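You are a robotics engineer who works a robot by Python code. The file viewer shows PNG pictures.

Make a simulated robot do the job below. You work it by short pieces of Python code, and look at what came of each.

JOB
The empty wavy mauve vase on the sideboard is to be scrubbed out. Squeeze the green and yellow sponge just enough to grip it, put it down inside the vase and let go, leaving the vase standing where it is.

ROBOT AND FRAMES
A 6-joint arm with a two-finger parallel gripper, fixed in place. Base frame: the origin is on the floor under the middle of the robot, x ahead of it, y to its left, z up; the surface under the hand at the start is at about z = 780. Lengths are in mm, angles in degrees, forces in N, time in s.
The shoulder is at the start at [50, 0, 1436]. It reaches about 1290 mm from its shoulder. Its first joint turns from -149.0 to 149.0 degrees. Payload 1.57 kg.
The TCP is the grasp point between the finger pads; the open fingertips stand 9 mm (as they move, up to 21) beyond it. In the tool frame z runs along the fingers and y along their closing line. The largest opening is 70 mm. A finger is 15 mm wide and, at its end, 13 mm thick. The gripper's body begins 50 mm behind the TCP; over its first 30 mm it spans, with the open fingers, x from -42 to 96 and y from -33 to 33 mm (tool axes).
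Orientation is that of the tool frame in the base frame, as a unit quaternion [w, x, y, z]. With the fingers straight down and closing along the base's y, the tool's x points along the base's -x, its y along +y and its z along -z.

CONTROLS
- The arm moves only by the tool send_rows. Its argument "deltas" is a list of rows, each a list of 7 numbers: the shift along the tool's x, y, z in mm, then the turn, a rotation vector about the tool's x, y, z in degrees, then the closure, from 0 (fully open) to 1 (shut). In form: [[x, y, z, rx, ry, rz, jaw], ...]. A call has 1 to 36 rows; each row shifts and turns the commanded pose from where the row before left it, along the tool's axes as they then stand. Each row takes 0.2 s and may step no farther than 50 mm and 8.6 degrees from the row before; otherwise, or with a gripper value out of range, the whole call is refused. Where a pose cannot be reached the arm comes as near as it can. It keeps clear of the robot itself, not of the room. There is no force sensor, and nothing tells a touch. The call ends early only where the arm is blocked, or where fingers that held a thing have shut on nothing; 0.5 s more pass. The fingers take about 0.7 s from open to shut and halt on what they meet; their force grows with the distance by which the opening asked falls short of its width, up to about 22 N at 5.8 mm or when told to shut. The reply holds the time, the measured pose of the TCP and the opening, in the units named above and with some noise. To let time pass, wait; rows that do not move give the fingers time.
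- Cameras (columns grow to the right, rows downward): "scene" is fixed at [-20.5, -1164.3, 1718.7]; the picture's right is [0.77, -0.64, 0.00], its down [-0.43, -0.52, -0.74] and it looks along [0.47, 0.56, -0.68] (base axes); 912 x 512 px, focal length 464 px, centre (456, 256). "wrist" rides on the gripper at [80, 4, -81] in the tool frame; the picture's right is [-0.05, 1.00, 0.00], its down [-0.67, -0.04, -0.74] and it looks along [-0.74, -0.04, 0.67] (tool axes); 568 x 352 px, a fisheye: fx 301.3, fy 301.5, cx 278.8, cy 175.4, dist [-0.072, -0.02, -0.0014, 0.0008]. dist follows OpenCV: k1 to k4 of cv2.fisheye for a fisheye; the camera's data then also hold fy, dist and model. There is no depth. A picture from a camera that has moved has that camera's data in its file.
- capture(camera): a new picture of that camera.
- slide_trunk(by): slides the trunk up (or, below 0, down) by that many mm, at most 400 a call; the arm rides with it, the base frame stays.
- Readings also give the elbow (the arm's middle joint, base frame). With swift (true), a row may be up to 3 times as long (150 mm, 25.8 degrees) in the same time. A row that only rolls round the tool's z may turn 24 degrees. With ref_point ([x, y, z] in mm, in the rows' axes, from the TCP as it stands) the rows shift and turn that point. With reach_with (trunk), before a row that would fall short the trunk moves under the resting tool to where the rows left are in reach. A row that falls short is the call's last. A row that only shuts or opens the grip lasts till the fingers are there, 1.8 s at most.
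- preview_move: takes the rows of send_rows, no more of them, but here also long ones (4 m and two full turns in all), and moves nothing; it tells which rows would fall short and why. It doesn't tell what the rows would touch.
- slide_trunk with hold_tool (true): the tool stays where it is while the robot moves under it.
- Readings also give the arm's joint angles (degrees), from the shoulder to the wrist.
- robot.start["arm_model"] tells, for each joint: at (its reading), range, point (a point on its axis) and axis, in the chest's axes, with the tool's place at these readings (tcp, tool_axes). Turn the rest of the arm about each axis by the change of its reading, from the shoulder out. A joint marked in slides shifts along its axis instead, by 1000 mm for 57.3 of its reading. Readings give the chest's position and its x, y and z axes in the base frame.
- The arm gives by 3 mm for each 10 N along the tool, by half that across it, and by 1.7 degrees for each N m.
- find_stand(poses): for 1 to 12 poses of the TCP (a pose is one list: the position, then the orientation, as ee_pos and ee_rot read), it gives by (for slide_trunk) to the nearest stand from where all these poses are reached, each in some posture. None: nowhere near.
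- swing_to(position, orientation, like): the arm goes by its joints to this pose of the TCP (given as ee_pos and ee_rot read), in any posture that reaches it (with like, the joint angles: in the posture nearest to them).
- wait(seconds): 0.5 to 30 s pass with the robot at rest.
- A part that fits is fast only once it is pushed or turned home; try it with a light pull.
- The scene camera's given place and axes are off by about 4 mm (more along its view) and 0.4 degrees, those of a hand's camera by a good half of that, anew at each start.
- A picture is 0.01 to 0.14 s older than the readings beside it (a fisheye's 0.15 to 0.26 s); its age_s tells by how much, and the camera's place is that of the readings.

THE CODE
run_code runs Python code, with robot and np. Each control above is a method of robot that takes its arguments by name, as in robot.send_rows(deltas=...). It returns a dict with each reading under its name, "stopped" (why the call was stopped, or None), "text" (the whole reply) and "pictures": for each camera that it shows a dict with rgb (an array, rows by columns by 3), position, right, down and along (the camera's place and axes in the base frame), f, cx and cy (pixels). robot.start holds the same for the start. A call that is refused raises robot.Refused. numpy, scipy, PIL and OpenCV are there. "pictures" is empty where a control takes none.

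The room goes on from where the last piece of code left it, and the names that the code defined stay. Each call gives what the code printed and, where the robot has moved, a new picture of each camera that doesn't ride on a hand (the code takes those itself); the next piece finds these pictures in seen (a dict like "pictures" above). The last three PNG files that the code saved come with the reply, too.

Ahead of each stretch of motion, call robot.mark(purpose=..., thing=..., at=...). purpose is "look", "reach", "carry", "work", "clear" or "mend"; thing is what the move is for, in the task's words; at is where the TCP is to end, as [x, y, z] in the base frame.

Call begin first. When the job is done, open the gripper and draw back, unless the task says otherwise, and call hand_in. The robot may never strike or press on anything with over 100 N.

Request:
begin()

```text
The code runs in /workdir/runs/start0.
time_s: 0.0
ee_pos: [595.0, 1.7, 1250.2]
ee_rot: [0.0, 0.0, 1.0, 0.0]
width: 69.8
joint angles: [-0.2, 0.0, 1.9, 1.9, 0.0, -90.0, 0.2]
elbow: [496.7, 5.8, 1435.4]
trunk travel left (down, up): [-931.0, 39.0]
chest position: [-0.8, -0.4, 1435.5]
chest axes: [[1.0, 0.0, 0.0001], [0.0, 1.0, 0.0], [-0.0001, 0.0, 1.0]]
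at 0 s; pictures: scene
```

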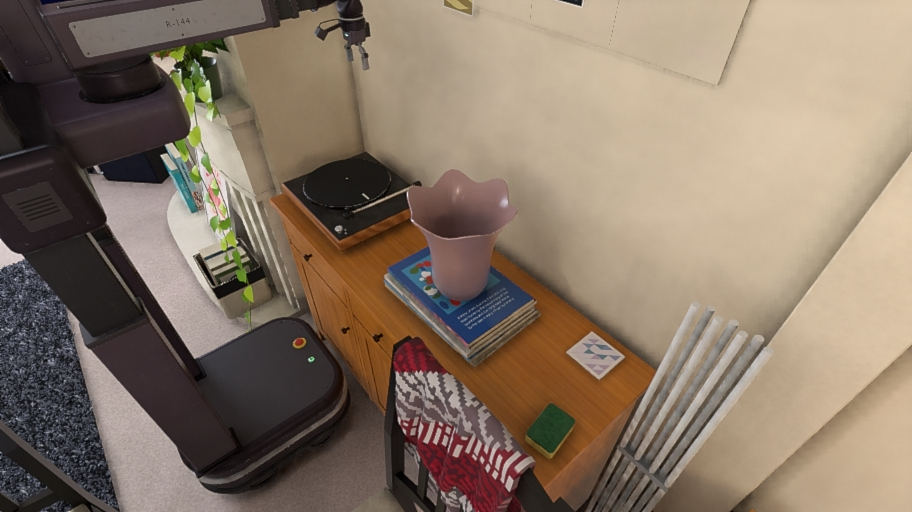

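```python
from PIL import Image
import cv2, json
print({k:v for k,v in robot.start.items() if k not in('pictures',)})
s=robot.capture(camera='scene'); w=robot.capture(camera='wrist')
S=s['pictures']['scene']; W=w['pictures']['wrist']
print({k:v for k,v in S.items() if k!='rgb'}); print({k:v for k,v in W.items() if k!='rgb'})
Image.fromarray(S['rgb']).crop((370,140,690,490)).resize((1280,1400),Image.LANCZOS).save('s0.png')
Image.fromarray(W['rgb']).resize((1136,704),Image.LANCZOS).save('w0.png')
```

```text
{'stopped': None, 'text': 'time_s: 0.0\nee_pos: [595.0, 1.7, 1250.2]\nee_rot: [0.0, 0.0, 1.0, 0.0]\nwidth: 69.8\njoint angles: [-0.2, 0.0, 1.9, 1.9, 0.0, -90.0, 0.2]\nelbow: [496.7, 5.8, 1435.4]\ntrunk travel left (down, up): [-931.0, 39.0]\nchest position: [-0.8, -0.4, 1435.5]\nchest axes: [[1.0, 0.0, 0.0001], [0.0, 1.0, 0.0], [-0.0001, 0.0, 1.0]]', 'time_s': 0.0, 'ee_pos': [595.0, 1.7, 1250.2], 'ee_rot': [0.0, 0.0, 1.0, 0.0], 'width': 69.8, 'joint angles': [-0.2, 0.0, 1.9, 1.9, 0.0, -90.0, 0.2], 'elbow': [496.7, 5.8, 1435.4], 'trunk travel left (down, up)': [-931.0, 39.0], 'chest position': [-0.8, -0.4, 1435.5], 'chest axes': [[1.0, 0.0, 0.0001], [0.0, 1.0, 0.0], [-0.0001, 0.0, 1.0]], 'arm_model': {'at': [-0.21, 0.01, 1.87, 1.87, -0.01, -90.0, 0.21], 'range': [[-147.0, 147.0], [0.0, 0.0], [0.0, 18.0], [0.0, 18.0], [-164.0, 164.0], [-115.0, 115.0], [-172.0, 172.0]], 'point': [[50.1, 0.0, -109.9], [50.1, 0.0, 0.1], [442.7, 1.4, 0.1], [495.3, 1.6, 0.1], [495.3, 1.6, 0.1], [595.3, 2.0, 0.1], [595.3, 2.0, -64.9]], 'axis': [[-0.0001, 0.0, -1.0], [0.0, 0.0, 0.0], [1.0, 0.0037, -0.0001], [1.0, 0.0037, -0.0001], [1.0, 0.0037, -0.0001], [0.0037, -1.0, 0.0001], [-0.0001, -0.0001, -1.0]], 'slides': [False, False, True, True, False, False, False], 'tcp': [595.3, 2.0, -186.0], 'tool_axes':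 [[-1.0, 0.0, 0.0001], [0.0, 1.0, -0.0001], [-0.0001, -0.0001, -1.0]]}}
{'position': array([  -20.5, -1164.3,  1718.7]), 'right': array([ 0.7659, -0.643 ,  0.    ]), 'down': array([-0.4344, -0.5174, -0.7373]), 'along': array([ 0.4741,  0.5647, -0.6756]), 'f': 464.3, 'cx': 456.0, 'cy': 256.0, 'age_s': 0.094}
{'position': array([ 514.5,    4.9, 1329.5]), 'right': array([ 0.0521,  0.9987, -0.0011]), 'down': array([ 0.6665, -0.0338,  0.7448]), 'along': array([ 0.7437, -0.0395, -0.6673]), 'f': 301.3, 'cx': 278.8, 'cy': 175.4, 'fy': 301.5, 'dist': array([-0.072 , -0.02  , -0.0014,  0.0008]), 'model': 'fisheye', 'age_s': 0.23}
at 0 s; pictures: s0.png, w0.png
```

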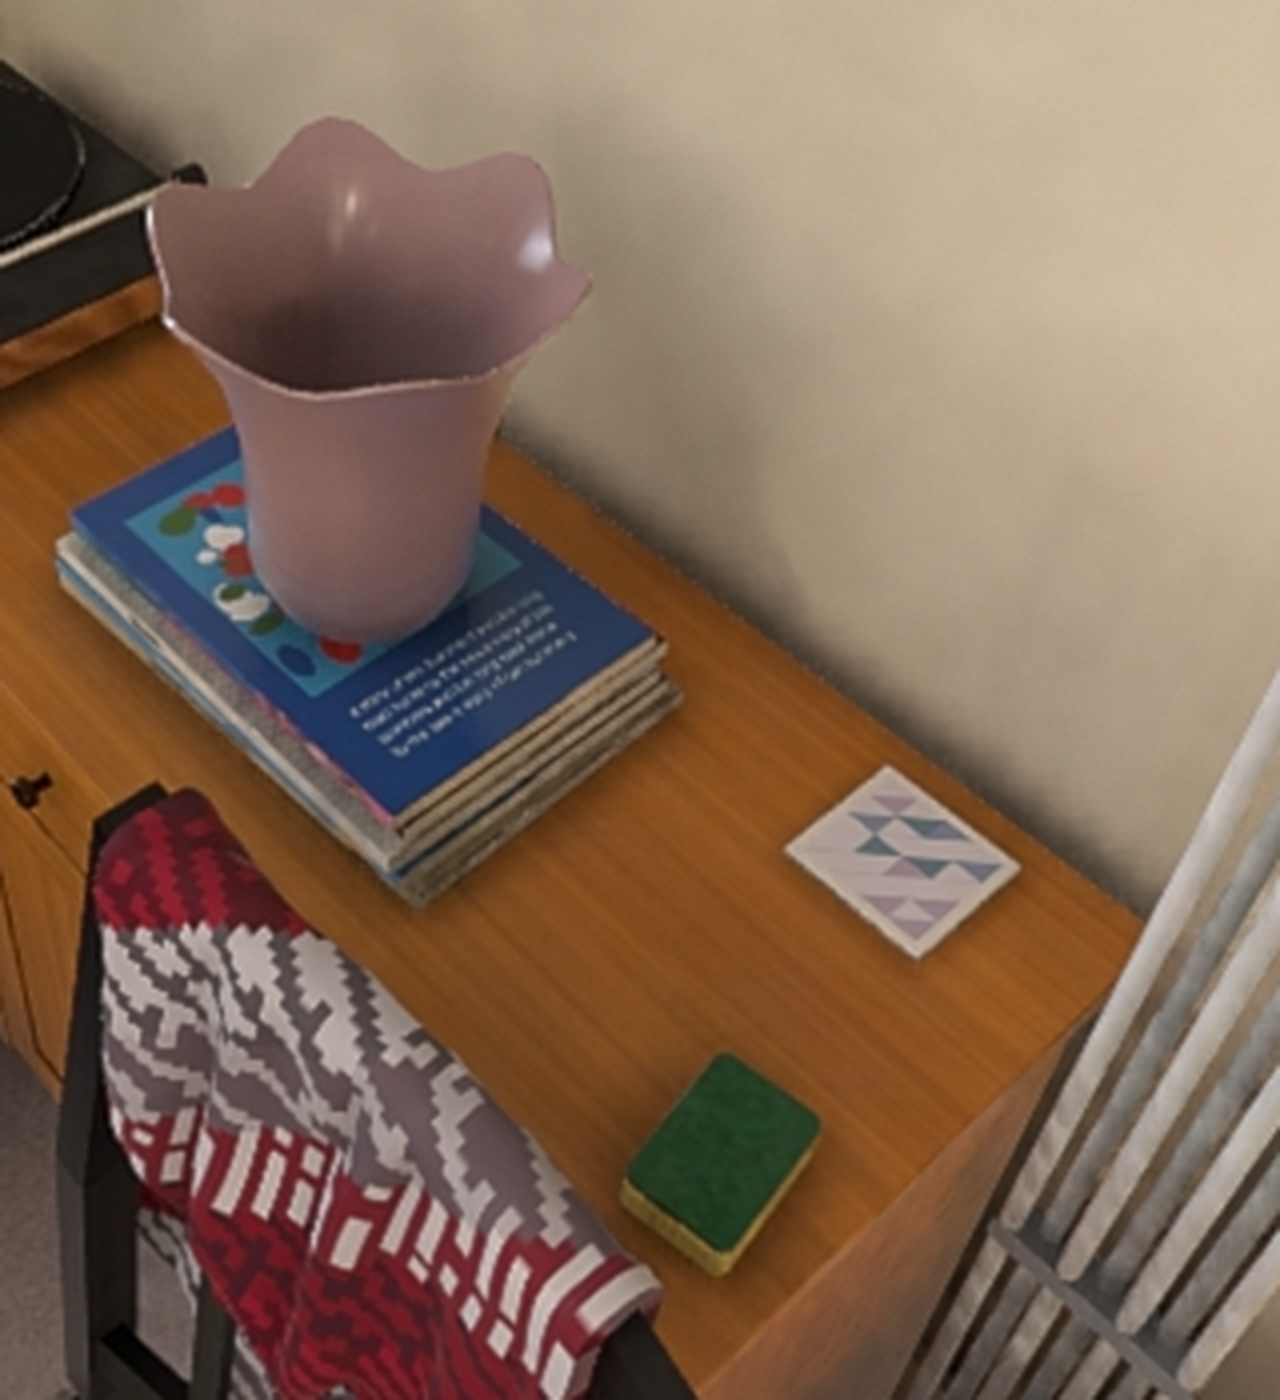

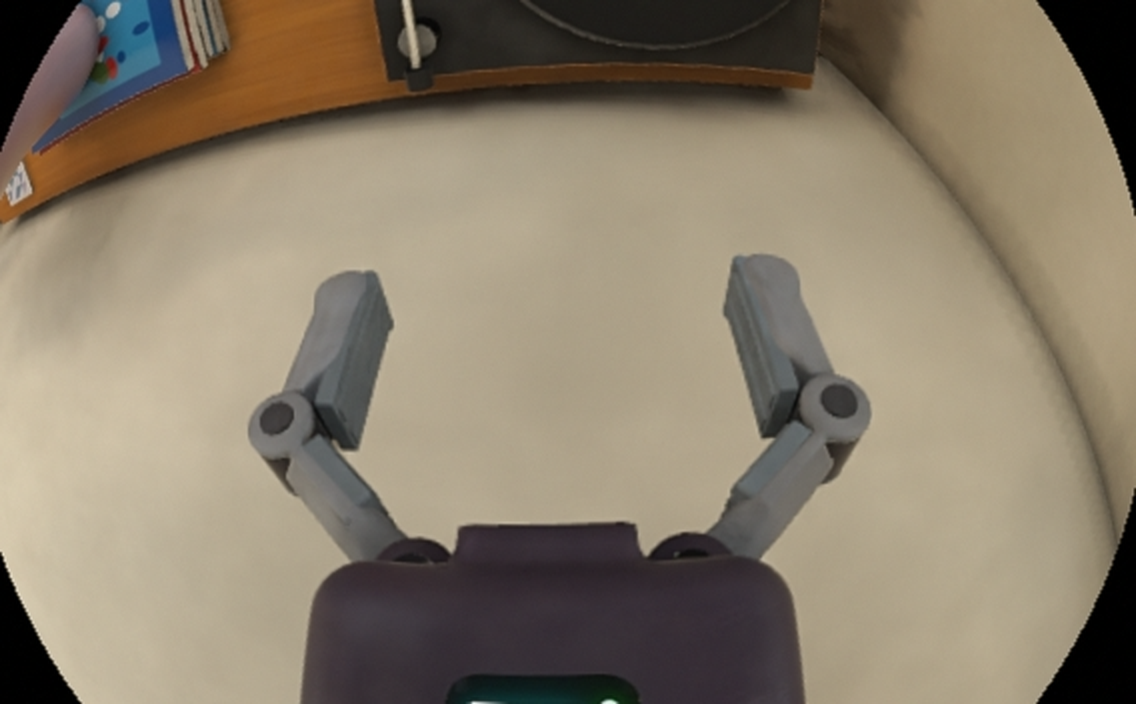

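```python
from scipy.spatial.transform import Rotation as R
def ray(C,u,v):
    if C.get('model')=='fisheye':
        K=np.array([[C['f'],0,C['cx']],[0,C['fy'],C['cy']],[0,0,1]])
        xd=(u-C['cx'])/C['f']; yd=(v-C['cy'])/C['fy']; td=np.hypot(xd,yd); k=C['dist']
        t=td
        for _ in range(50):
            f=t*(1+k[0]*t**2+k[1]*t**4+k[2]*t**6+k[3]*t**8)-td
            t-=f/(1+3*k[0]*t**2+5*k[1]*t**4+7*k[2]*t**6+9*k[3]*t**8)
        d=np.array([xd/td*np.sin(t),yd/td*np.sin(t),np.cos(t)]) if td>0 else np.array([0,0,1.])
    else:
        d=np.array([(u-C['cx'])/C['f'],(v-C['cy'])/C['f'],1])
    d=d[0]*C['right']+d[1]*C['down']+d[2]*C['along']
    return d/np.linalg.norm(d)
def onz(C,u,v,z):
    d=ray(C,u,v); return C['position']+d*(z-C['position'][2])/d[2]
def proj(C,P):
    P=np.atleast_2d(P)-C['position']
    x,y,z=P@C['right'],P@C['down'],P@C['along']
    if C.get('model')=='fisheye':
        r=np.hypot(x,y); t=np.arctan2(r,z); k=C['dist']
        td=t*(1+k[0]*t**2+k[1]*t**4+k[2]*t**6+k[3]*t**8)
        return np.c_[C['cx']+C['f']*td*x/r, C['cy']+C['fy']*td*y/r]
    return np.c_[C['cx']+C['f']*x/z,C['cy']+C['f']*y/z]
def tri(obs):
    A=np.zeros((3,3));b=np.zeros(3)
    for C,u,v in obs:
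        d=ray(C,u,v); M=np.eye(3)-np.outer(d,d); A+=M; b+=M@C['position']
    p=np.linalg.solve(A,b)
    return p,[np.linalg.norm(np.cross(p-C['position'],ray(C,u,v))) for C,u,v in obs]
def zoom(C,box,k,name,pts=None,gain=1.0):
    im=np.array(Image.fromarray(np.clip(C['rgb']*float(gain),0,255).astype('uint8')).crop(box).resize(((box[2]-box[0])*k,(box[3]-box[1])*k),Image.BICUBIC))
    if pts is not None:
        for p in pts: cv2.circle(im,(int((p[0]-box[0])*k),int((p[1]-box[1])*k)),2,(0,255,255),-1)
    Image.fromarray(im).save(name)
np.set_printoptions(precision=1,suppress=True)
c=lambda x,y:(370+x/4,140+y/4)
for n,p,z in [('sp top far',(725,1048),810),('sp right',(825,1122),810),('sp near',(722,1255),810),('sp left',(620,1175),810),('sp near bottom',(722,1280),780),('sp left bottom',(620,1203),780),
  ('coaster',(888,765),783),('coaster',(1020,868),783),('coaster',(917,958),783),('coaster',(785,850),783),
  ('table corner',(1150,925),780),('table edge',(700,1390),780),('table back',(500,435),780),
  ('book bottom',(420,908),780),('book',(683,705),780),('book top',(392,820),825),('book top',(660,637),825),('book top',(72,513),825),
  ('vase base',(365,645),825)]:
    print(n,onz(S,*c(*p),z))
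print(onz(S,271,199,780))
zoom(S,(510,390,590,470),12,'sp.png')
zoom(S,(390,160,540,310),8,'va.png')
print(robot.preview_move(deltas=[[0,0,100,0,0,0,0]])['text'])
```

```text
sp top far [ 474.8 -893.8  810. ]
sp right [ 482.5 -955.9  810. ]
sp near [ 388.1 -968.3  810. ]
sp left [ 379.5 -907.1  810. ]
sp near bottom [ 391.9 -970.4  780. ]
sp left bottom [ 381.6 -909.3  780. ]
coaster [ 718.6 -820.1  783. ]
coaster [ 716.4 -920.2  783. ]
coaster [ 618.  -918.8  783. ]
coaster [ 618.1 -820.6  783. ]
table corner [ 743.3 -992.4  780. ]
table edge [ 343.3 -999.2  780. ]
table back [ 750.2 -431.   780. ]
book bottom [ 422.  -707.3  780. ]
book [ 658.1 -701.6  780. ]
book top [ 428.7 -673.2  825. ]
book top [ 656.7 -675.5  825. ]
book top [ 430.1 -334.7  825. ]
vase base [ 506.1 -558.1  825. ]
[336.1 254.7 780. ]
would fall short: row 1 (row 1: the arm can't take that pose from this posture; short by 99.0 mm and 0.0 degrees; the last pose is in reach with the trunk moved by -100.0 mm; with reach_with the robot looks for a place from which the rows are in reach)
at 0 s; pictures: scene, sp.png, va.png
```

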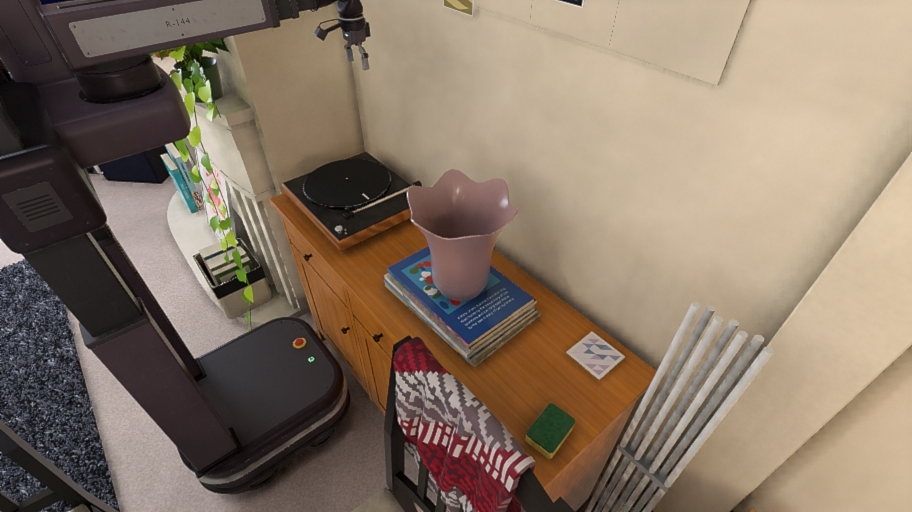

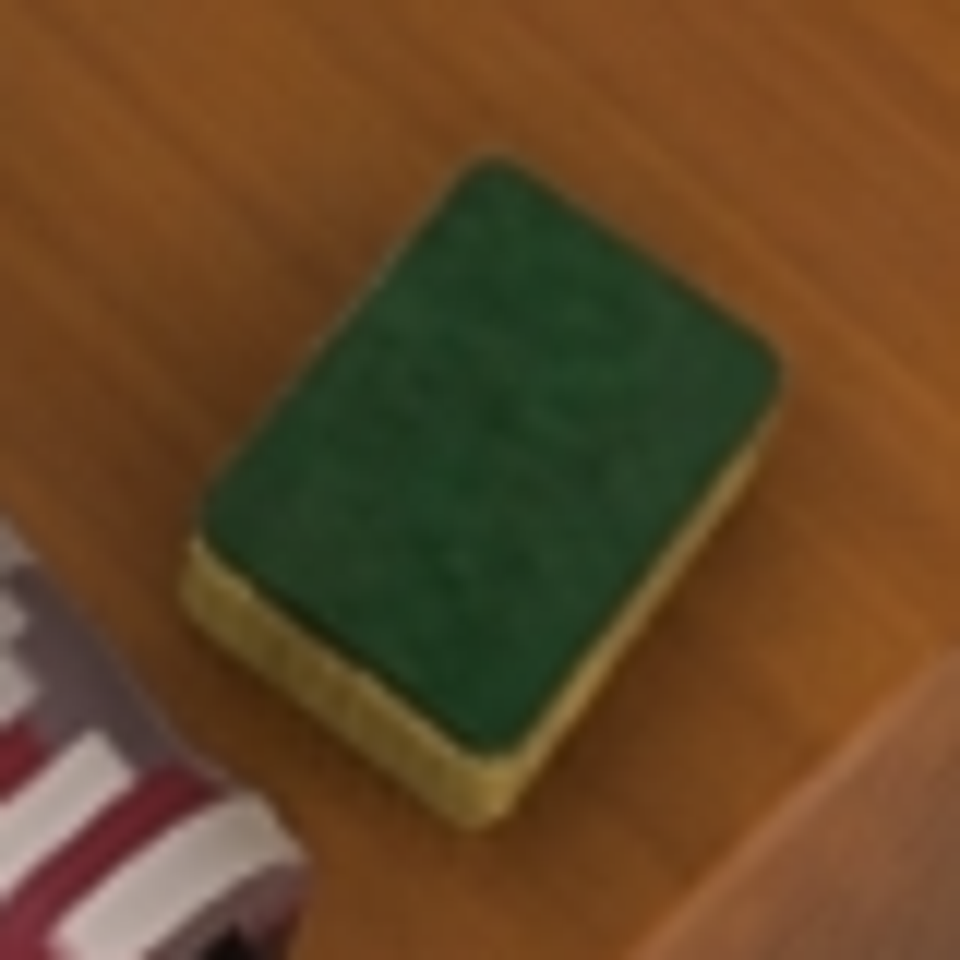

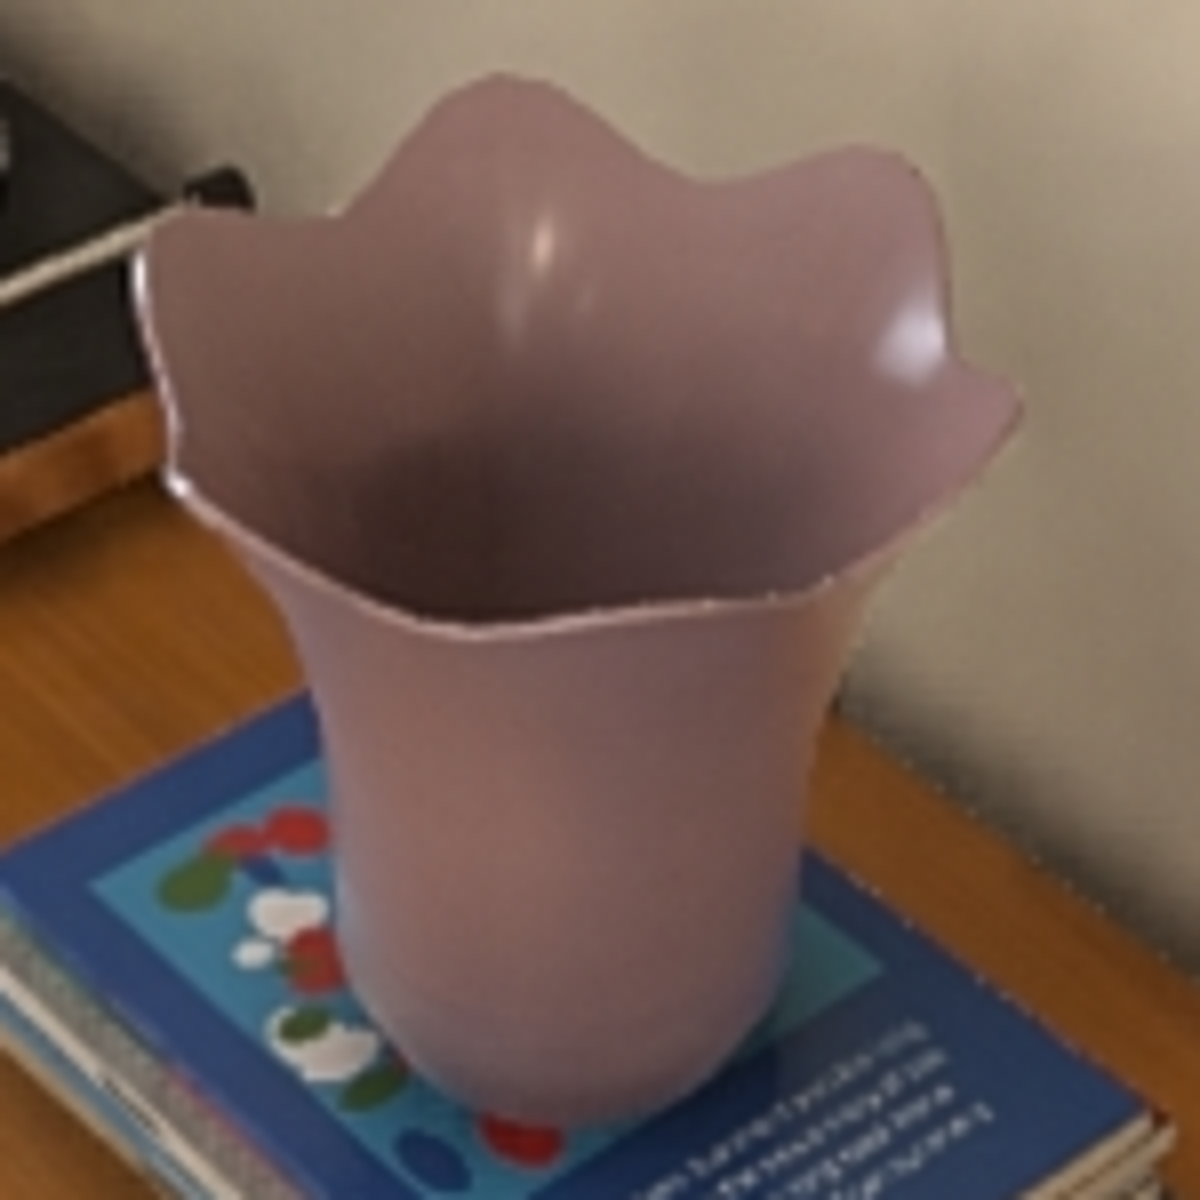

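```python
def avg(cam,n=6):
    L=[robot.capture(camera=cam)['pictures'][cam] for _ in range(n)]
    C=dict(L[-1]); C['rgb']=np.mean([l['rgb'].astype(float) for l in L],0).round().astype('uint8')
    for k in('position','right','down','along'): C[k]=np.mean([l[k] for l in L],0)
    return C
S=avg('scene'); W0=avg('wrist')
pts=proj(S,[[595,2,1250],[595,2,1300],[595,2,1350],[595,2,1400],[595,2,1436],[495,2,1436],[495,2,1400],[400,2,1400],[400,2,1350],[514.5,4.9,1329.5]])
print(pts)
zoom(S,(220,0,400,90),8,'arm.png',pts,gain=1.6)
zoom(S,(340,290,800,512),3,'chair.png',gain=1.3)
zoom(W0,(0,0,140,120),8,'w0z.png')
```

```text
[[353.9  63.5]
 [351.1  44.4]
 [348.2  24.2]
 [345.1   2.8]
 [342.7 -13.4]
 [305.3  -6.7]
 [308.6  10.1]
 [270.9  17.6]
 [276.6  40.3]
 [321.1  38.9]]
at 0 s; pictures: arm.png, chair.png, w0z.png
```

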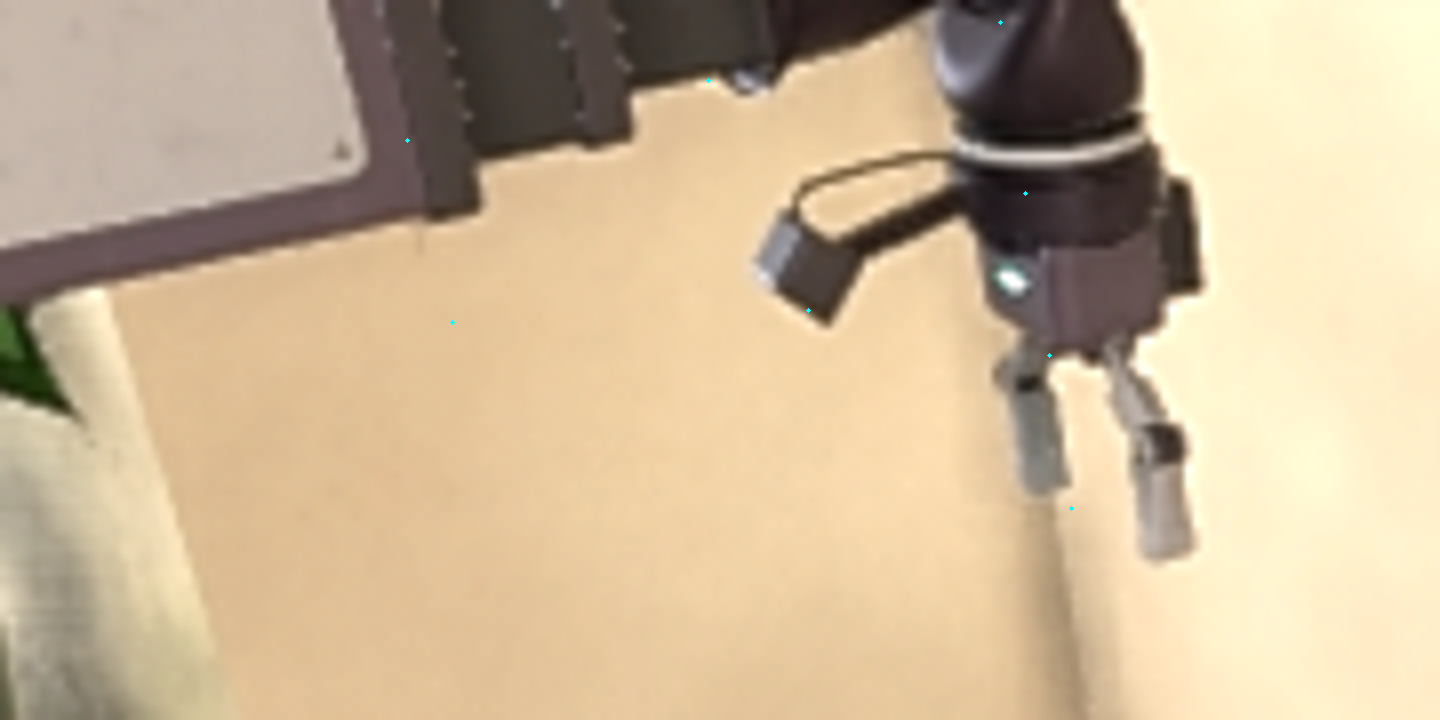

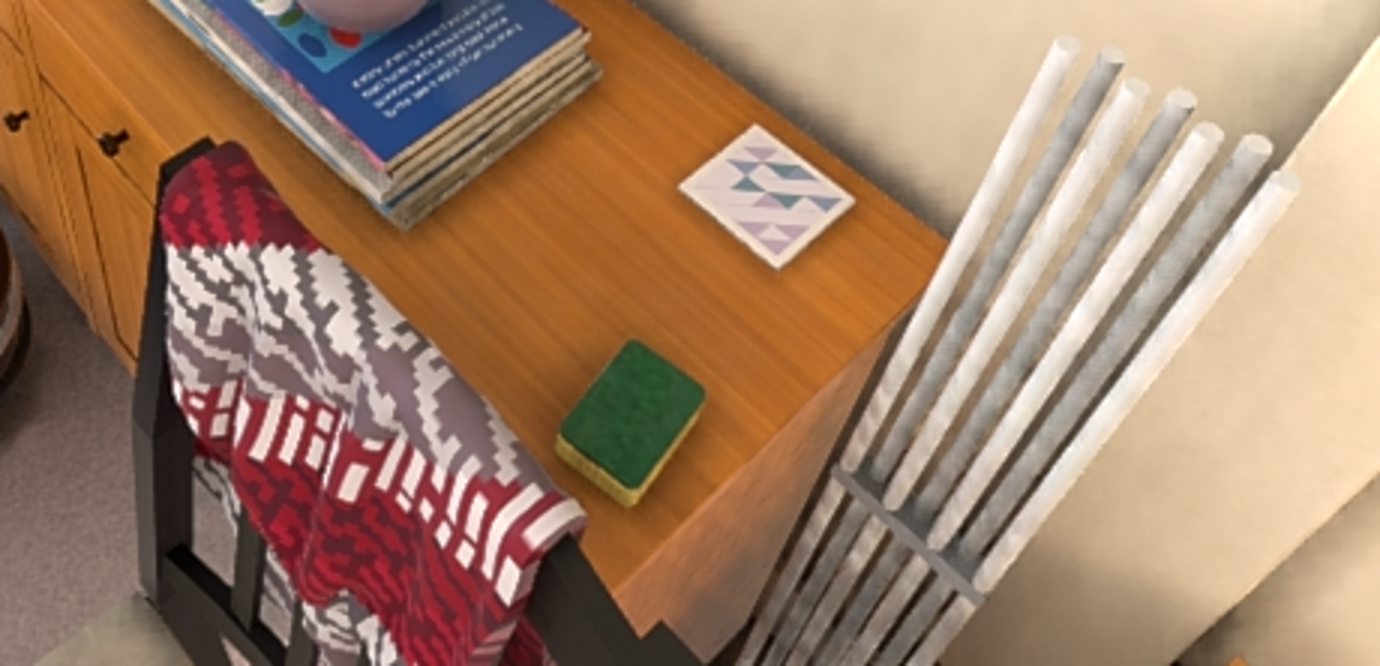

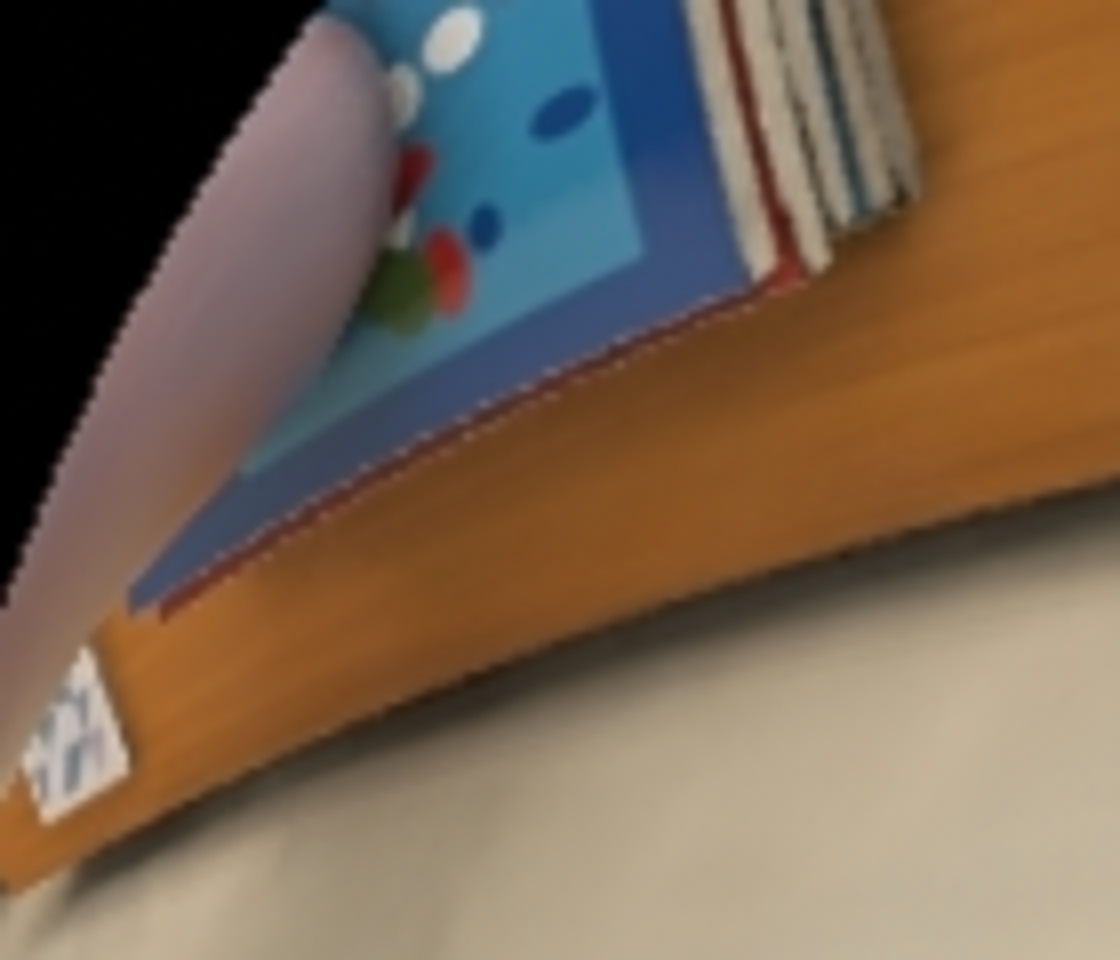

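```python
ch=lambda x,y:(340+x/3,290+y/3)
va=lambda x,y:(390+x/8,160+y/8)
wz=lambda x,y:(x/8,y/8)
print('coaster1',tri([(S,*ch(756,125)),(W0,*wz(131,771))]))
print('coaster2',tri([(S,*ch(855,200)),(W0,*wz(47,826))]))
print('coaster4',tri([(S,*ch(679,187)),(W0,*wz(86,646))]))
print('book',tri([(S,*va(1146,1108)),(W0,*wz(131,615))]))
print('pic',tri([(S,*va(886,968)),(W0,*wz(243,480))]))
for z in (850,900,950,1000):
    print(z,'chair',onz(S,*ch(210,137),z),onz(S,*ch(240,145),z),onz(S,*ch(583,505),z),onz(S,*ch(662,620),z))
for z in (900,1000,1100,1200):
    print(z,'rack',onz(S,*ch(1065,45),z),onz(S,*ch(1285,180),z))
# rim fit
rim=np.array([va(*p) for p in [(135,260),(150,228),(190,207),(260,211),(335,213),(380,165),(440,103),(505,72),(550,88),(600,125),(650,162),(710,183),(780,170),(860,145),(905,157),(935,195),(945,280),(952,355),(990,373),(1022,395),(1010,430),(970,475),(900,535),(830,583),(780,598),(700,603),(600,613),(480,632),(420,624),(330,583),(250,537),(175,488),(177,430),(160,370),(143,310)]])
from scipy.optimize import least_squares
th=np.linspace(0,2*np.pi,1500)
def rimP(p,n,H):
    cx,cy,Rr,a,b,t0=p
    cs=np.cos(n*(th-t0))
    return np.c_[cx+(Rr+a*cs)*np.cos(th),cy+(Rr+a*cs)*np.sin(th),H+b*cs]
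for H in (1050,1080,1110):
  for n in (5,6,7,8):
    best=None
    c0=onz(S,*va(570,380),H)
    for t0 in np.linspace(0,2*np.pi/n,5)[:-1]:
        f=lambda p:np.min(np.linalg.norm(proj(S,rimP(p,n,H))[None]-rim[:,None],axis=2),1)
        r=least_squares(f,[c0[0],c0[1],115,5,10,t0])
        if best is None or r.cost<best.cost: best=r
    print(H,n,best.x,round(best.cost,1))
```

```text
coaster1 (array([ 713.2, -822.2,  786.5]), [np.float64(1.3032054527599293), np.float64(1.303205452760003)])
coaster2 (array([ 714.6, -920.2,  785.4]), [np.float64(0.6341633023464035), np.float64(0.6341633023461419)])
coaster4 (array([ 635.1, -819.6,  780.5]), [np.float64(12.441379187187366), np.float64(12.44137918718714)])
book (array([ 632.5, -685.5,  851.5]), [np.float64(2.182955746747642), np.float64(2.182955746747726)])
pic (array([ 611.9, -589.3,  852.3]), [np.float64(2.477691164378769), np.float64(2.477691164378737)])
850 chair [ 330.1 -579.9  850. ] [ 343.3 -601.1  850. ] [ 340.3 -963.2  850. ] [  325.7 -1039.8   850. ]
900 chair [ 309.9 -613.5  900. ] [ 322.4 -633.5  900. ] [ 319.5 -974.8  900. ] [  305.8 -1047.    900. ]
950 chair [ 289.7 -647.1  950. ] [ 301.4 -665.9  950. ] [ 298.7 -986.4  950. ] [  285.9 -1054.2   950. ]
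1000 chair [ 269.5 -680.8 1000. ] [ 280.5 -698.3 1000. ] [ 278.  -997.9 1000. ] [  265.9 -1061.3  1000. ]
900 rack [ 873.3 -969.7  900. ] [  874.1 -1137.1   900. ]
1000 rack [ 764.1 -993.4 1000. ] [  764.9 -1140.4  1000. ]
1100 rack [  654.9 -1017.2  1100. ] [  655.6 -1143.7  1100. ]
1200 rack [  545.8 -1041.   1200. ] [  546.3 -1147.1  1200. ]
1050 5 [ 581.4 -468.8  130.5    6.5    9.3    1.1] 117.1
1050 6 [ 578.4 -470.2  129.4    9.4   13.    -0. ] 1.7
1050 7 [ 576.3 -470.1  131.     8.8   10.9    0.1] 95.0
1050 8 [ 579.5 -468.5  130.9    2.    -7.2    0.6] 174.8
1080 5 [ 554.4 -500.   124.7   -6.2   -8.8    0.4] 117.1
1080 6 [ 551.5 -501.3  123.6   -9.   -12.4    0.5] 1.7
1080 7 [ 549.6 -501.2  125.1   -8.4  -10.4    0.5] 95.0
1080 8 [ 552.6 -499.7  125.    -1.9    6.9    0.2] 174.8
1110 5 [ 527.4 -531.2  118.8    6.     8.4   -0.2] 117.1
1110 6 [ 524.7 -532.5  117.8   -8.6  -11.8    0.5] 1.7
1110 7 [ 522.8 -532.4  119.3   -8.    -9.9    1.4] 95.0
1110 8 [ 525.7 -530.9  119.1    1.8   -6.5    0.6] 174.8
at 0 s; pictures: none, as the robot has not moved
```

```python
sil=[(215,520),(250,560),(283,605),(303,655),(315,700),(328,770),(333,850),(338,930),(352,990),(385,1052),(430,1095),(490,1120),(560,1130),(630,1120),(700,1090),(750,1040),(785,980),(798,900),(803,830),(815,750),(838,685),(860,620),(890,565),(930,515)]
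for H,ax in ((1090,(542.6,-511.7)),(1100,(533.6,-522.1)),(1110,(524.7,-532.5))):
    zs=np.arange(851,H,10.)
    out=[]
    for z in zs:
        # largest radius that fits in the silhouette
        sp=np.array([va(*p) for p in sil]); 
        t=np.linspace(0,len(sp)-1,400); spd=np.c_[np.interp(t,range(len(sp)),sp[:,0]),np.interp(t,range(len(sp)),sp[:,1])]
        P=np.array([onz(S,*p,z)[:2] for p in spd])
        d=np.linalg.norm(P-np.array(ax),axis=1)
        out.append((int(z),round(d[:200].min()),round(d[200:].min())))
    print(H,out)
for z in (430,460,490): print(z,onz(S,*ch(145,595),z),onz(S,*ch(160,600),z))
ar=lambda x,y:(220+x/8-3.7,y/8-0.3)
def ony(C,u,v,y):
    d=ray(C,u,v); return C['position']+d*(y-C['position'][1])/d[1]
for n,p,y in (('casing',(428,220),-60),('casing collar',(480,210),-55),('mid',(585,140),-40),('mid collar',(632,138),-40),('inner',(720,75),-30),('knob',(750,97),0),('fore',(930,5),0),('cam low',(830,327),-12),('cam out',(753,262),15),('cam out2',(765,285),-12),('cam top',(795,205),15),('box',(1203,290),-15)):
    print(n,ony(S,*ar(*p),y))
zoom(S,(350,320,580,512),6,'chair.png',gain=1.8)
zoom(S,(0,0,380,300),4,'arm.png',gain=1.8)
```

```text
1090 [(851, 72, 72), (861, 73, 75), (871, 74, 75), (881, 74, 76), (891, 74, 76), (901, 74, 76), (911, 74, 76), (921, 74, 76), (931, 74, 77), (941, 75, 78), (951, 76, 78), (961, 77, 80), (971, 78, 82), (981, 79, 84), (991, 81, 86), (1001, 83, 88), (1011, 86, 90), (1021, 88, 92), (1031, 92, 96), (1041, 97, 99), (1051, 101, 103), (1061, 106, 107), (1071, 112, 112), (1081, 117, 117)]
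1100 [(851, 66, 66), (861, 69, 70), (871, 71, 73), (881, 73, 74), (891, 73, 74), (901, 73, 75), (911, 73, 75), (921, 73, 75), (931, 73, 75), (941, 73, 76), (951, 73, 76), (961, 74, 77), (971, 75, 78), (981, 76, 80), (991, 78, 82), (1001, 79, 84), (1011, 82, 86), (1021, 84, 88), (1031, 87, 91), (1041, 90, 94), (1051, 95, 97), (1061, 99, 101), (1071, 104, 106), (1081, 110, 110), (1091, 115, 115)]
1110 [(851, 54, 54), (861, 63, 62), (871, 67, 68), (881, 70, 71), (891, 71, 72), (901, 72, 73), (911, 72, 73), (921, 72, 73), (931, 72, 73), (941, 72, 74), (951, 72, 74), (961, 72, 75), (971, 73, 75), (981, 74, 77), (991, 75, 79), (1001, 76, 81), (1011, 78, 83), (1021, 80, 84), (1031, 82, 86), (1041, 85, 89), (1051, 89, 92), (1061, 93, 95), (1071, 98, 99), (1081, 103, 104), (1091, 108, 108), (1101, 113, 113)]
430 [ 158.5 -671.4  430. ] [ 166.3 -683.5  430. ]
460 [ 154.4 -682.9  460. ] [ 162.  -694.7  460. ]
490 [ 150.2 -694.4  490. ] [ 157.6 -705.9  490. ]
casing [ 370.   -60.  1398.7]
casing collar [ 386.9  -55.  1397. ]
mid [ 427.3  -40.  1404.8]
mid collar [ 441.2  -40.  1402.9]
inner [ 475.8  -30.  1411.6]
knob [ 497.     0.  1396.1]
fore [ 560.9    0.  1411.1]
cam low [ 503.3  -12.  1331.7]
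cam out [ 494.1   15.  1346.4]
cam out2 [ 484.7  -12.  1347.8]
cam top [ 511.6   15.  1359.7]
box [ 635.2  -15.  1317.2]
at 0 s; pictures: chair.png, arm.png
```

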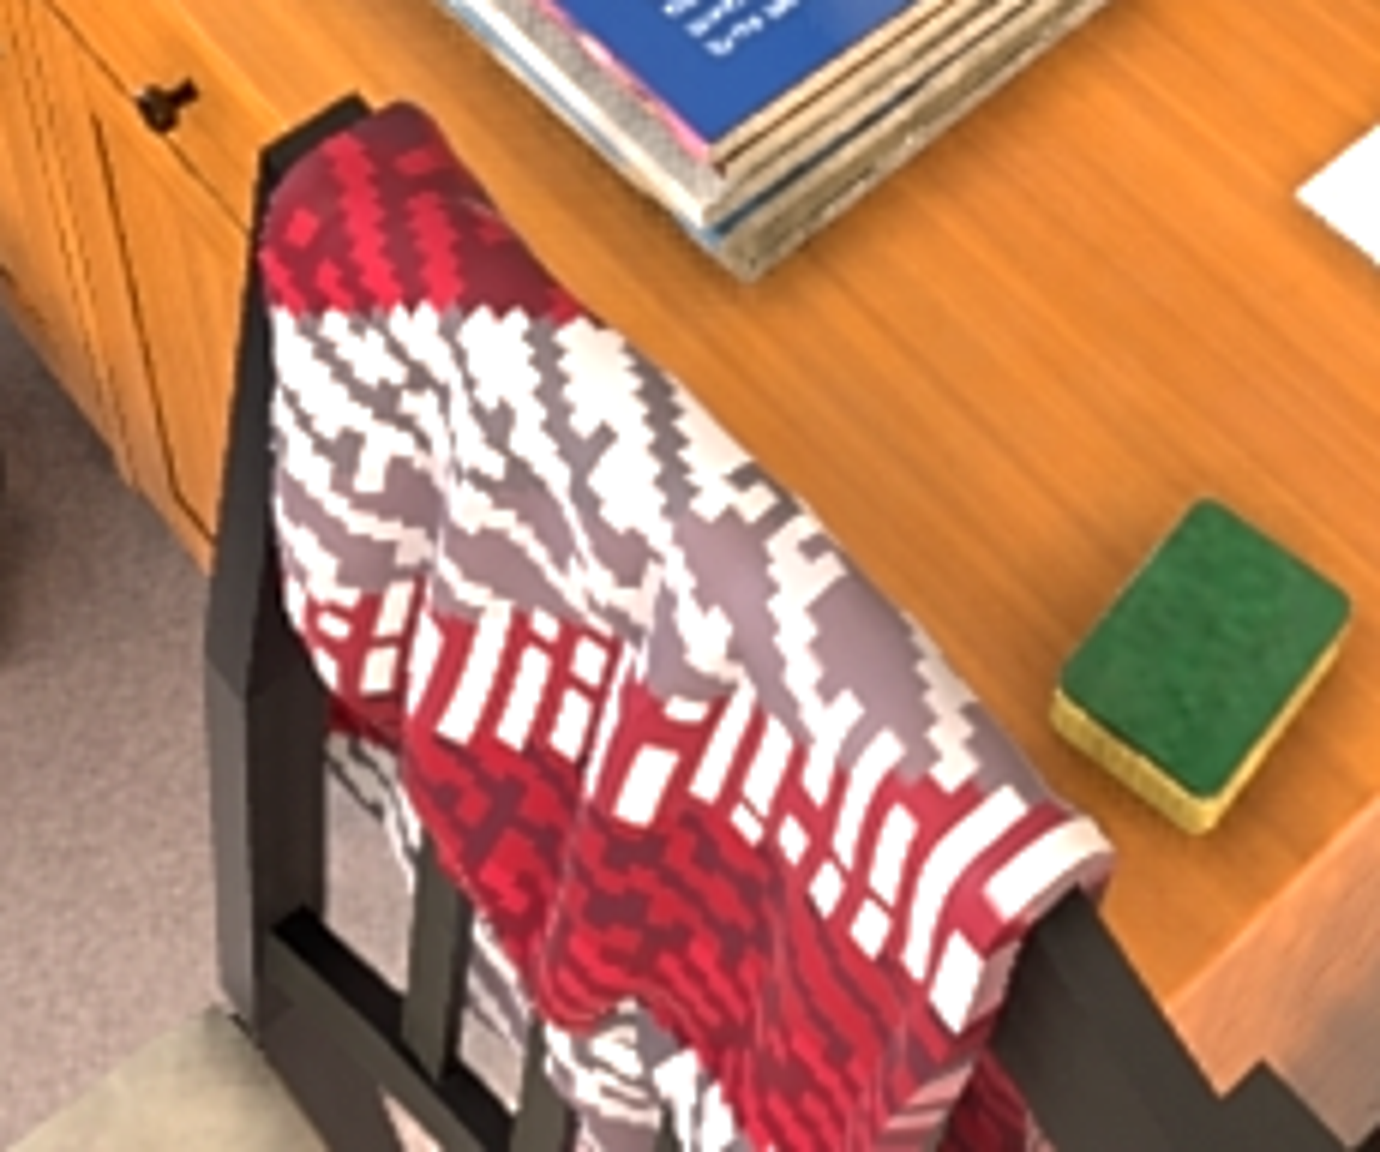

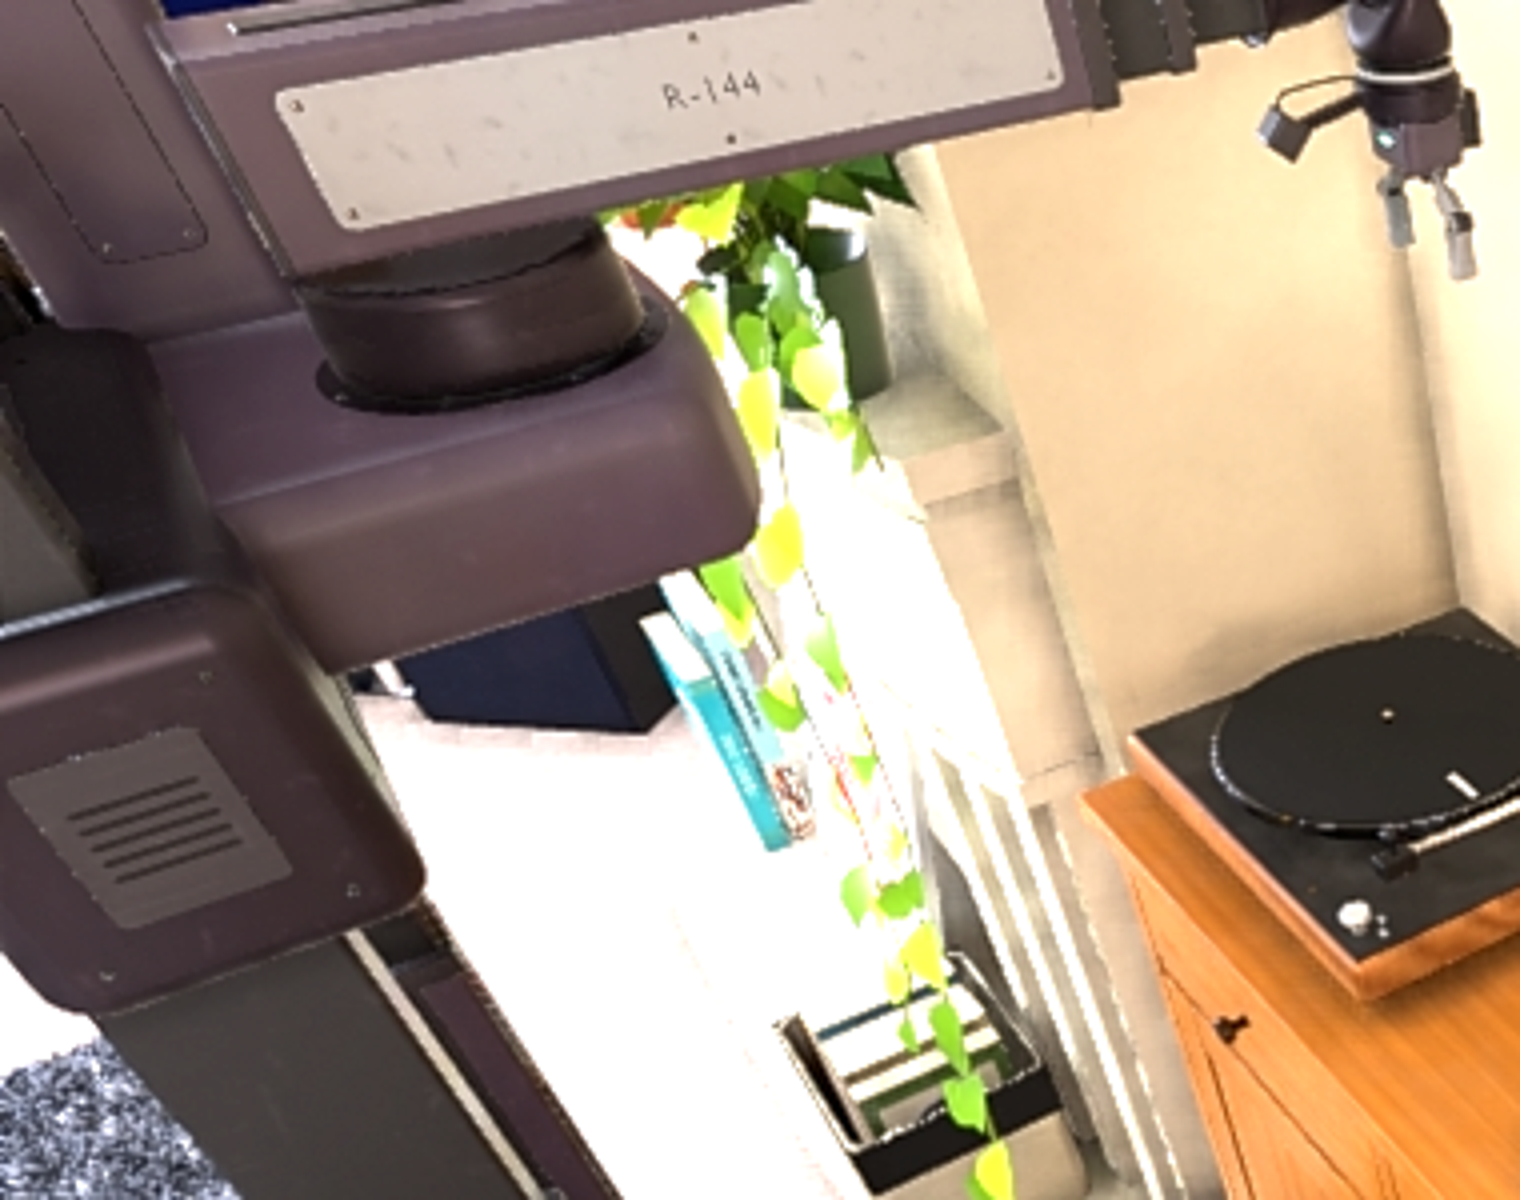

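```python
def Rq(q): return R.from_quat([q[1],q[2],q[3],q[0]])
R0=Rq([0,0,1,0])
def ori(yaw,tilt):  # tilt>0: fingers lean toward the camera side (tool +x)
    return R.from_euler('z',yaw,degrees=True)*R0*R.from_euler('y',tilt,degrees=True)
LW=186.0
def state(n=5):
    L=[robot.capture(camera='wrist') for _ in range(n)]
    p=np.mean([l['ee_pos'] for l in L],0); r=R.concatenate([Rq(l['ee_rot']) for l in L]).mean()
    return p,r,np.mean([l['width'] for l in L]),L[-1]
def rows_from(p,r,poses,jaw):
    out=[]
    for i,(P,Q) in enumerate(poses):
        d=r.inv().apply(np.array(P)-p); rv=(r.inv()*Q).as_rotvec(degrees=True)
        out.append([float(x) for x in (*d,*rv,jaw if np.isscalar(jaw) else jaw[i])]); p=np.array(P); r=Q
    return out
def prof(n,k=3):
    v=np.array([min(1,(i+.6)/k,(n-i-.4)/k) for i in range(n)]); return np.cumsum(v)/v.sum()
print(robot.capture(camera='wrist')['text'])
p0=np.array([595.0,1.7,1250.0])
def path(s):
    y=1.7+(-927-1.7)*s; x=595+(459-595)*(1-(1-s)**2)
    u=min(1,s/0.57); t=20*u; yaw=8*u
    return np.array([x,y,1250+LW*(1-np.cos(np.radians(t)))]),ori(yaw,t)
A=[path(0.57*s) for s in prof(15)]; B=[path(0.57+0.43*s) for s in prof(12)]
rowsA=rows_from(p0,R0,A,0); rowsB=rows_from(*A[-1],B,0)
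print(np.array(rowsA)); print(A[-1][0],A[-1][1].as_matrix().round(2).tolist())
print(robot.preview_move(deltas=rowsA+rowsB)['text'])
print(robot.preview_move(deltas=[[0,0,5,0,0,0,0]]*4)['text'])
```

```text
taken
[[  2.5  -8.7  -0.    0.    0.3  -0.1   0. ]
 [  6.7 -23.1   0.    0.    0.9  -0.3   0. ]
 [ 10.7 -37.5   0.1   0.    1.4  -0.6   0. ]
 [ 12.3 -43.2   0.2   0.    1.6  -0.7   0. ]
 [ 12.2 -43.    0.4   0.1   1.6  -0.7   0. ]
 [ 12.1 -42.9   0.6   0.1   1.6  -0.7   0. ]
 [ 11.9 -42.8   0.8   0.1   1.6  -0.6   0. ]
 [ 11.8 -42.7   1.    0.1   1.6  -0.6   0. ]
 [ 11.7 -42.6   1.1   0.1   1.6  -0.6   0. ]
 [ 11.6 -42.5   1.3   0.2   1.6  -0.6   0. ]
 [ 11.5 -42.5   1.5   0.2   1.6  -0.6   0. ]
 [ 11.4 -42.4   1.6   0.2   1.6  -0.6   0. ]
 [  9.8 -36.7   1.6   0.2   1.4  -0.5   0. ]
 [  6.  -22.5   1.1   0.1   0.9  -0.3   0. ]
 [  2.3  -8.4   0.4   0.    0.3  -0.1   0. ]]
[ 484.1 -527.7 1261.2] [[-0.93, -0.14, -0.34], [-0.13, 0.99, -0.05], [0.34, 0.0, -0.94]]
would fall short: row 21 (row 21: the arm can't take that pose from this posture; short by 12.0 mm and 0.0 degrees; another posture of the arm reaches the last pose; with reach_with the robot looks for a place from which the rows are in reach)
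would fall short: row 1, 2, 3, 4 (row 1: the arm can't take that pose from this posture; short by 5.0 mm and 0.0 degrees; no clear posture reaches the last pose from here; with reach_with the robot looks for a place from which the rows are in reach)
at 0 s; pictures: scene
```

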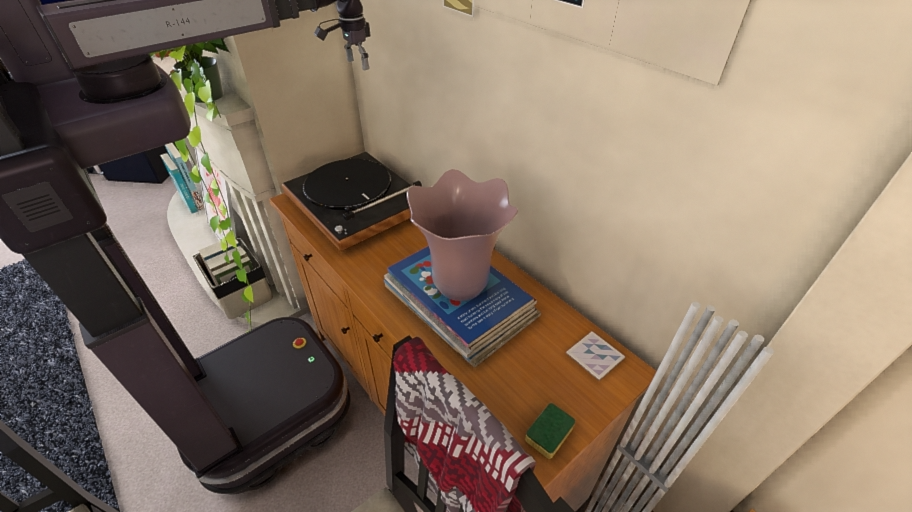

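```python
import io,contextlib
for nb in (12,13,14,16,20):
    B=[path(0.57+0.43*s) for s in prof(nb)]
    rowsB=rows_from(*A[-1],B,0)
    print(nb,np.linalg.norm(np.array(rowsB)[:,:3],axis=1).max(),robot.preview_move(deltas=rowsA+rowsB)['text'])
q=B[-1][1].as_quat(); q=[q[3],*q[:3]]
print(robot.find_stand(poses=[[459,-927,800,*map(float,q)]])['text'])
```

```text
12 43.61116604783228 would fall short: row 21 (row 21: the arm can't take that pose from this posture; short by 12.0 mm and 0.0 degrees; another posture of the arm reaches the last pose; with reach_with the robot looks for a place from which the rows are in reach)
13 39.34638881668656 would fall short: row 25 (row 25: the arm can't take that pose from this posture; short by 40.0 mm and 0.0 degrees; another posture of the arm reaches the last pose; with reach_with the robot looks for a place from which the rows are in reach)
14 35.841626871782665 would fall short: row 25 (row 25: the arm can't take that pose from this posture; short by 25.0 mm and 0.0 degrees; another posture of the arm reaches the last pose; with reach_with the robot looks for a place from which the rows are in reach)
16 30.42228615804385 would fall short: row 25 (row 25: the arm can't take that pose from this posture; short by 21.0 mm and 0.0 degrees; another posture of the arm reaches the last pose; with reach_with the robot looks for a place from which the rows are in reach)
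20 23.358976759481543 would fall short: row 25 (row 25: the arm can't take that pose from this posture; short by 12.0 mm and 0.0 degrees; another posture of the arm reaches the last pose; with reach_with the robot looks for a place from which the rows are in reach)
by: None
at 0 s; pictures: scene
```

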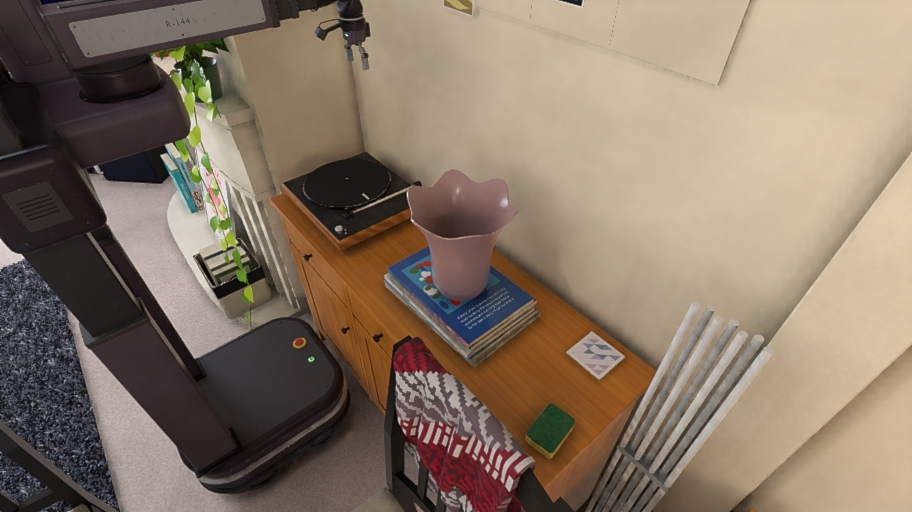

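```python
for dz in (-1,-0.6,-0.3,-0.15,0,0.15,0.3,0.6,1):
    A2=[(p+[0,0,dz*min(1,(i+1)/15)],r) for i,(p,r) in enumerate(A)]
    res=[]
    for nb in (12,14):
        B2=[(p+[0,0,dz],r) for p,r in [path(0.57+0.43*s) for s in prof(nb)]]
        res.append(robot.preview_move(deltas=rows_from(p0,R0,A2+B2,0))['text'][:130])
    print(dz,res)
```

```text
-1 ["would fall short: row 25 (row 25: the arm can't take that pose from this posture; short by 10.0 mm and 0.0 degrees; another postur", 'every row is in reach']
-0.6 ["would fall short: row 25 (row 25: the arm can't take that pose from this posture; short by 20.0 mm and 0.0 degrees; another postur", "would fall short: row 25 (row 25: the arm can't take that pose from this posture; short by 12.0 mm and 0.0 degrees; another postur"]
-0.3 ["would fall short: row 25 (row 25: the arm can't take that pose from this posture; short by 20.0 mm and 0.0 degrees; another postur", "would fall short: row 25 (row 25: the arm can't take that pose from this posture; short by 13.0 mm and 0.0 degrees; another postur"]
-0.15 ["would fall short: row 25 (row 25: the arm can't take that pose from this posture; short by 29.0 mm and 0.0 degrees; another postur", "would fall short: row 25 (row 25: the arm can't take that pose from this posture; short by 25.0 mm and 0.0 degrees; another postur"]
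0 ["would fall short: row 21 (row 21: the arm can't take that pose from this posture; short by 12.0 mm and 0.0 degrees; another postur", "would fall short: row 25 (row 25: the arm can't take that pose from this posture; short by 25.0 mm and 0.0 degrees; another postur"]
0.15 ["would fall short: row 21 (row 21: the arm can't take that pose from this posture; short by 12.0 mm and 0.0 degrees; another postur", "would fall short: row 25 (row 25: the arm can't take that pose from this posture; short by 25.0 mm and 0.0 degrees; another postur"]
0.3 ["would fall short: row 21 (row 21: the arm can't take that pose from this posture; short by 12.0 mm and 0.0 degrees; another postur", "would fall short: row 25 (row 25: the arm can't take that pose from this posture; short by 37.0 mm and 0.0 degrees; another postur"]
0.6 ["would fall short: row 21 (row 21: the arm can't take that pose from this posture; short by 23.0 mm and 0.0 degrees; another postur", "would fall short: row 16 (row 16: the arm can't take that pose from this posture; short by 7.0 mm and 0.0 degrees; another posture"]
1 ["would fall short: row 14 (row 14: the arm can't take that pose from this posture; short by 12.0 mm and 0.0 degrees; another postur", "would fall short: row 14 (row 14: the arm can't take that pose from this posture; short by 12.0 mm and 0.0 degrees; another postur"]
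at 0 s; pictures: scene
```

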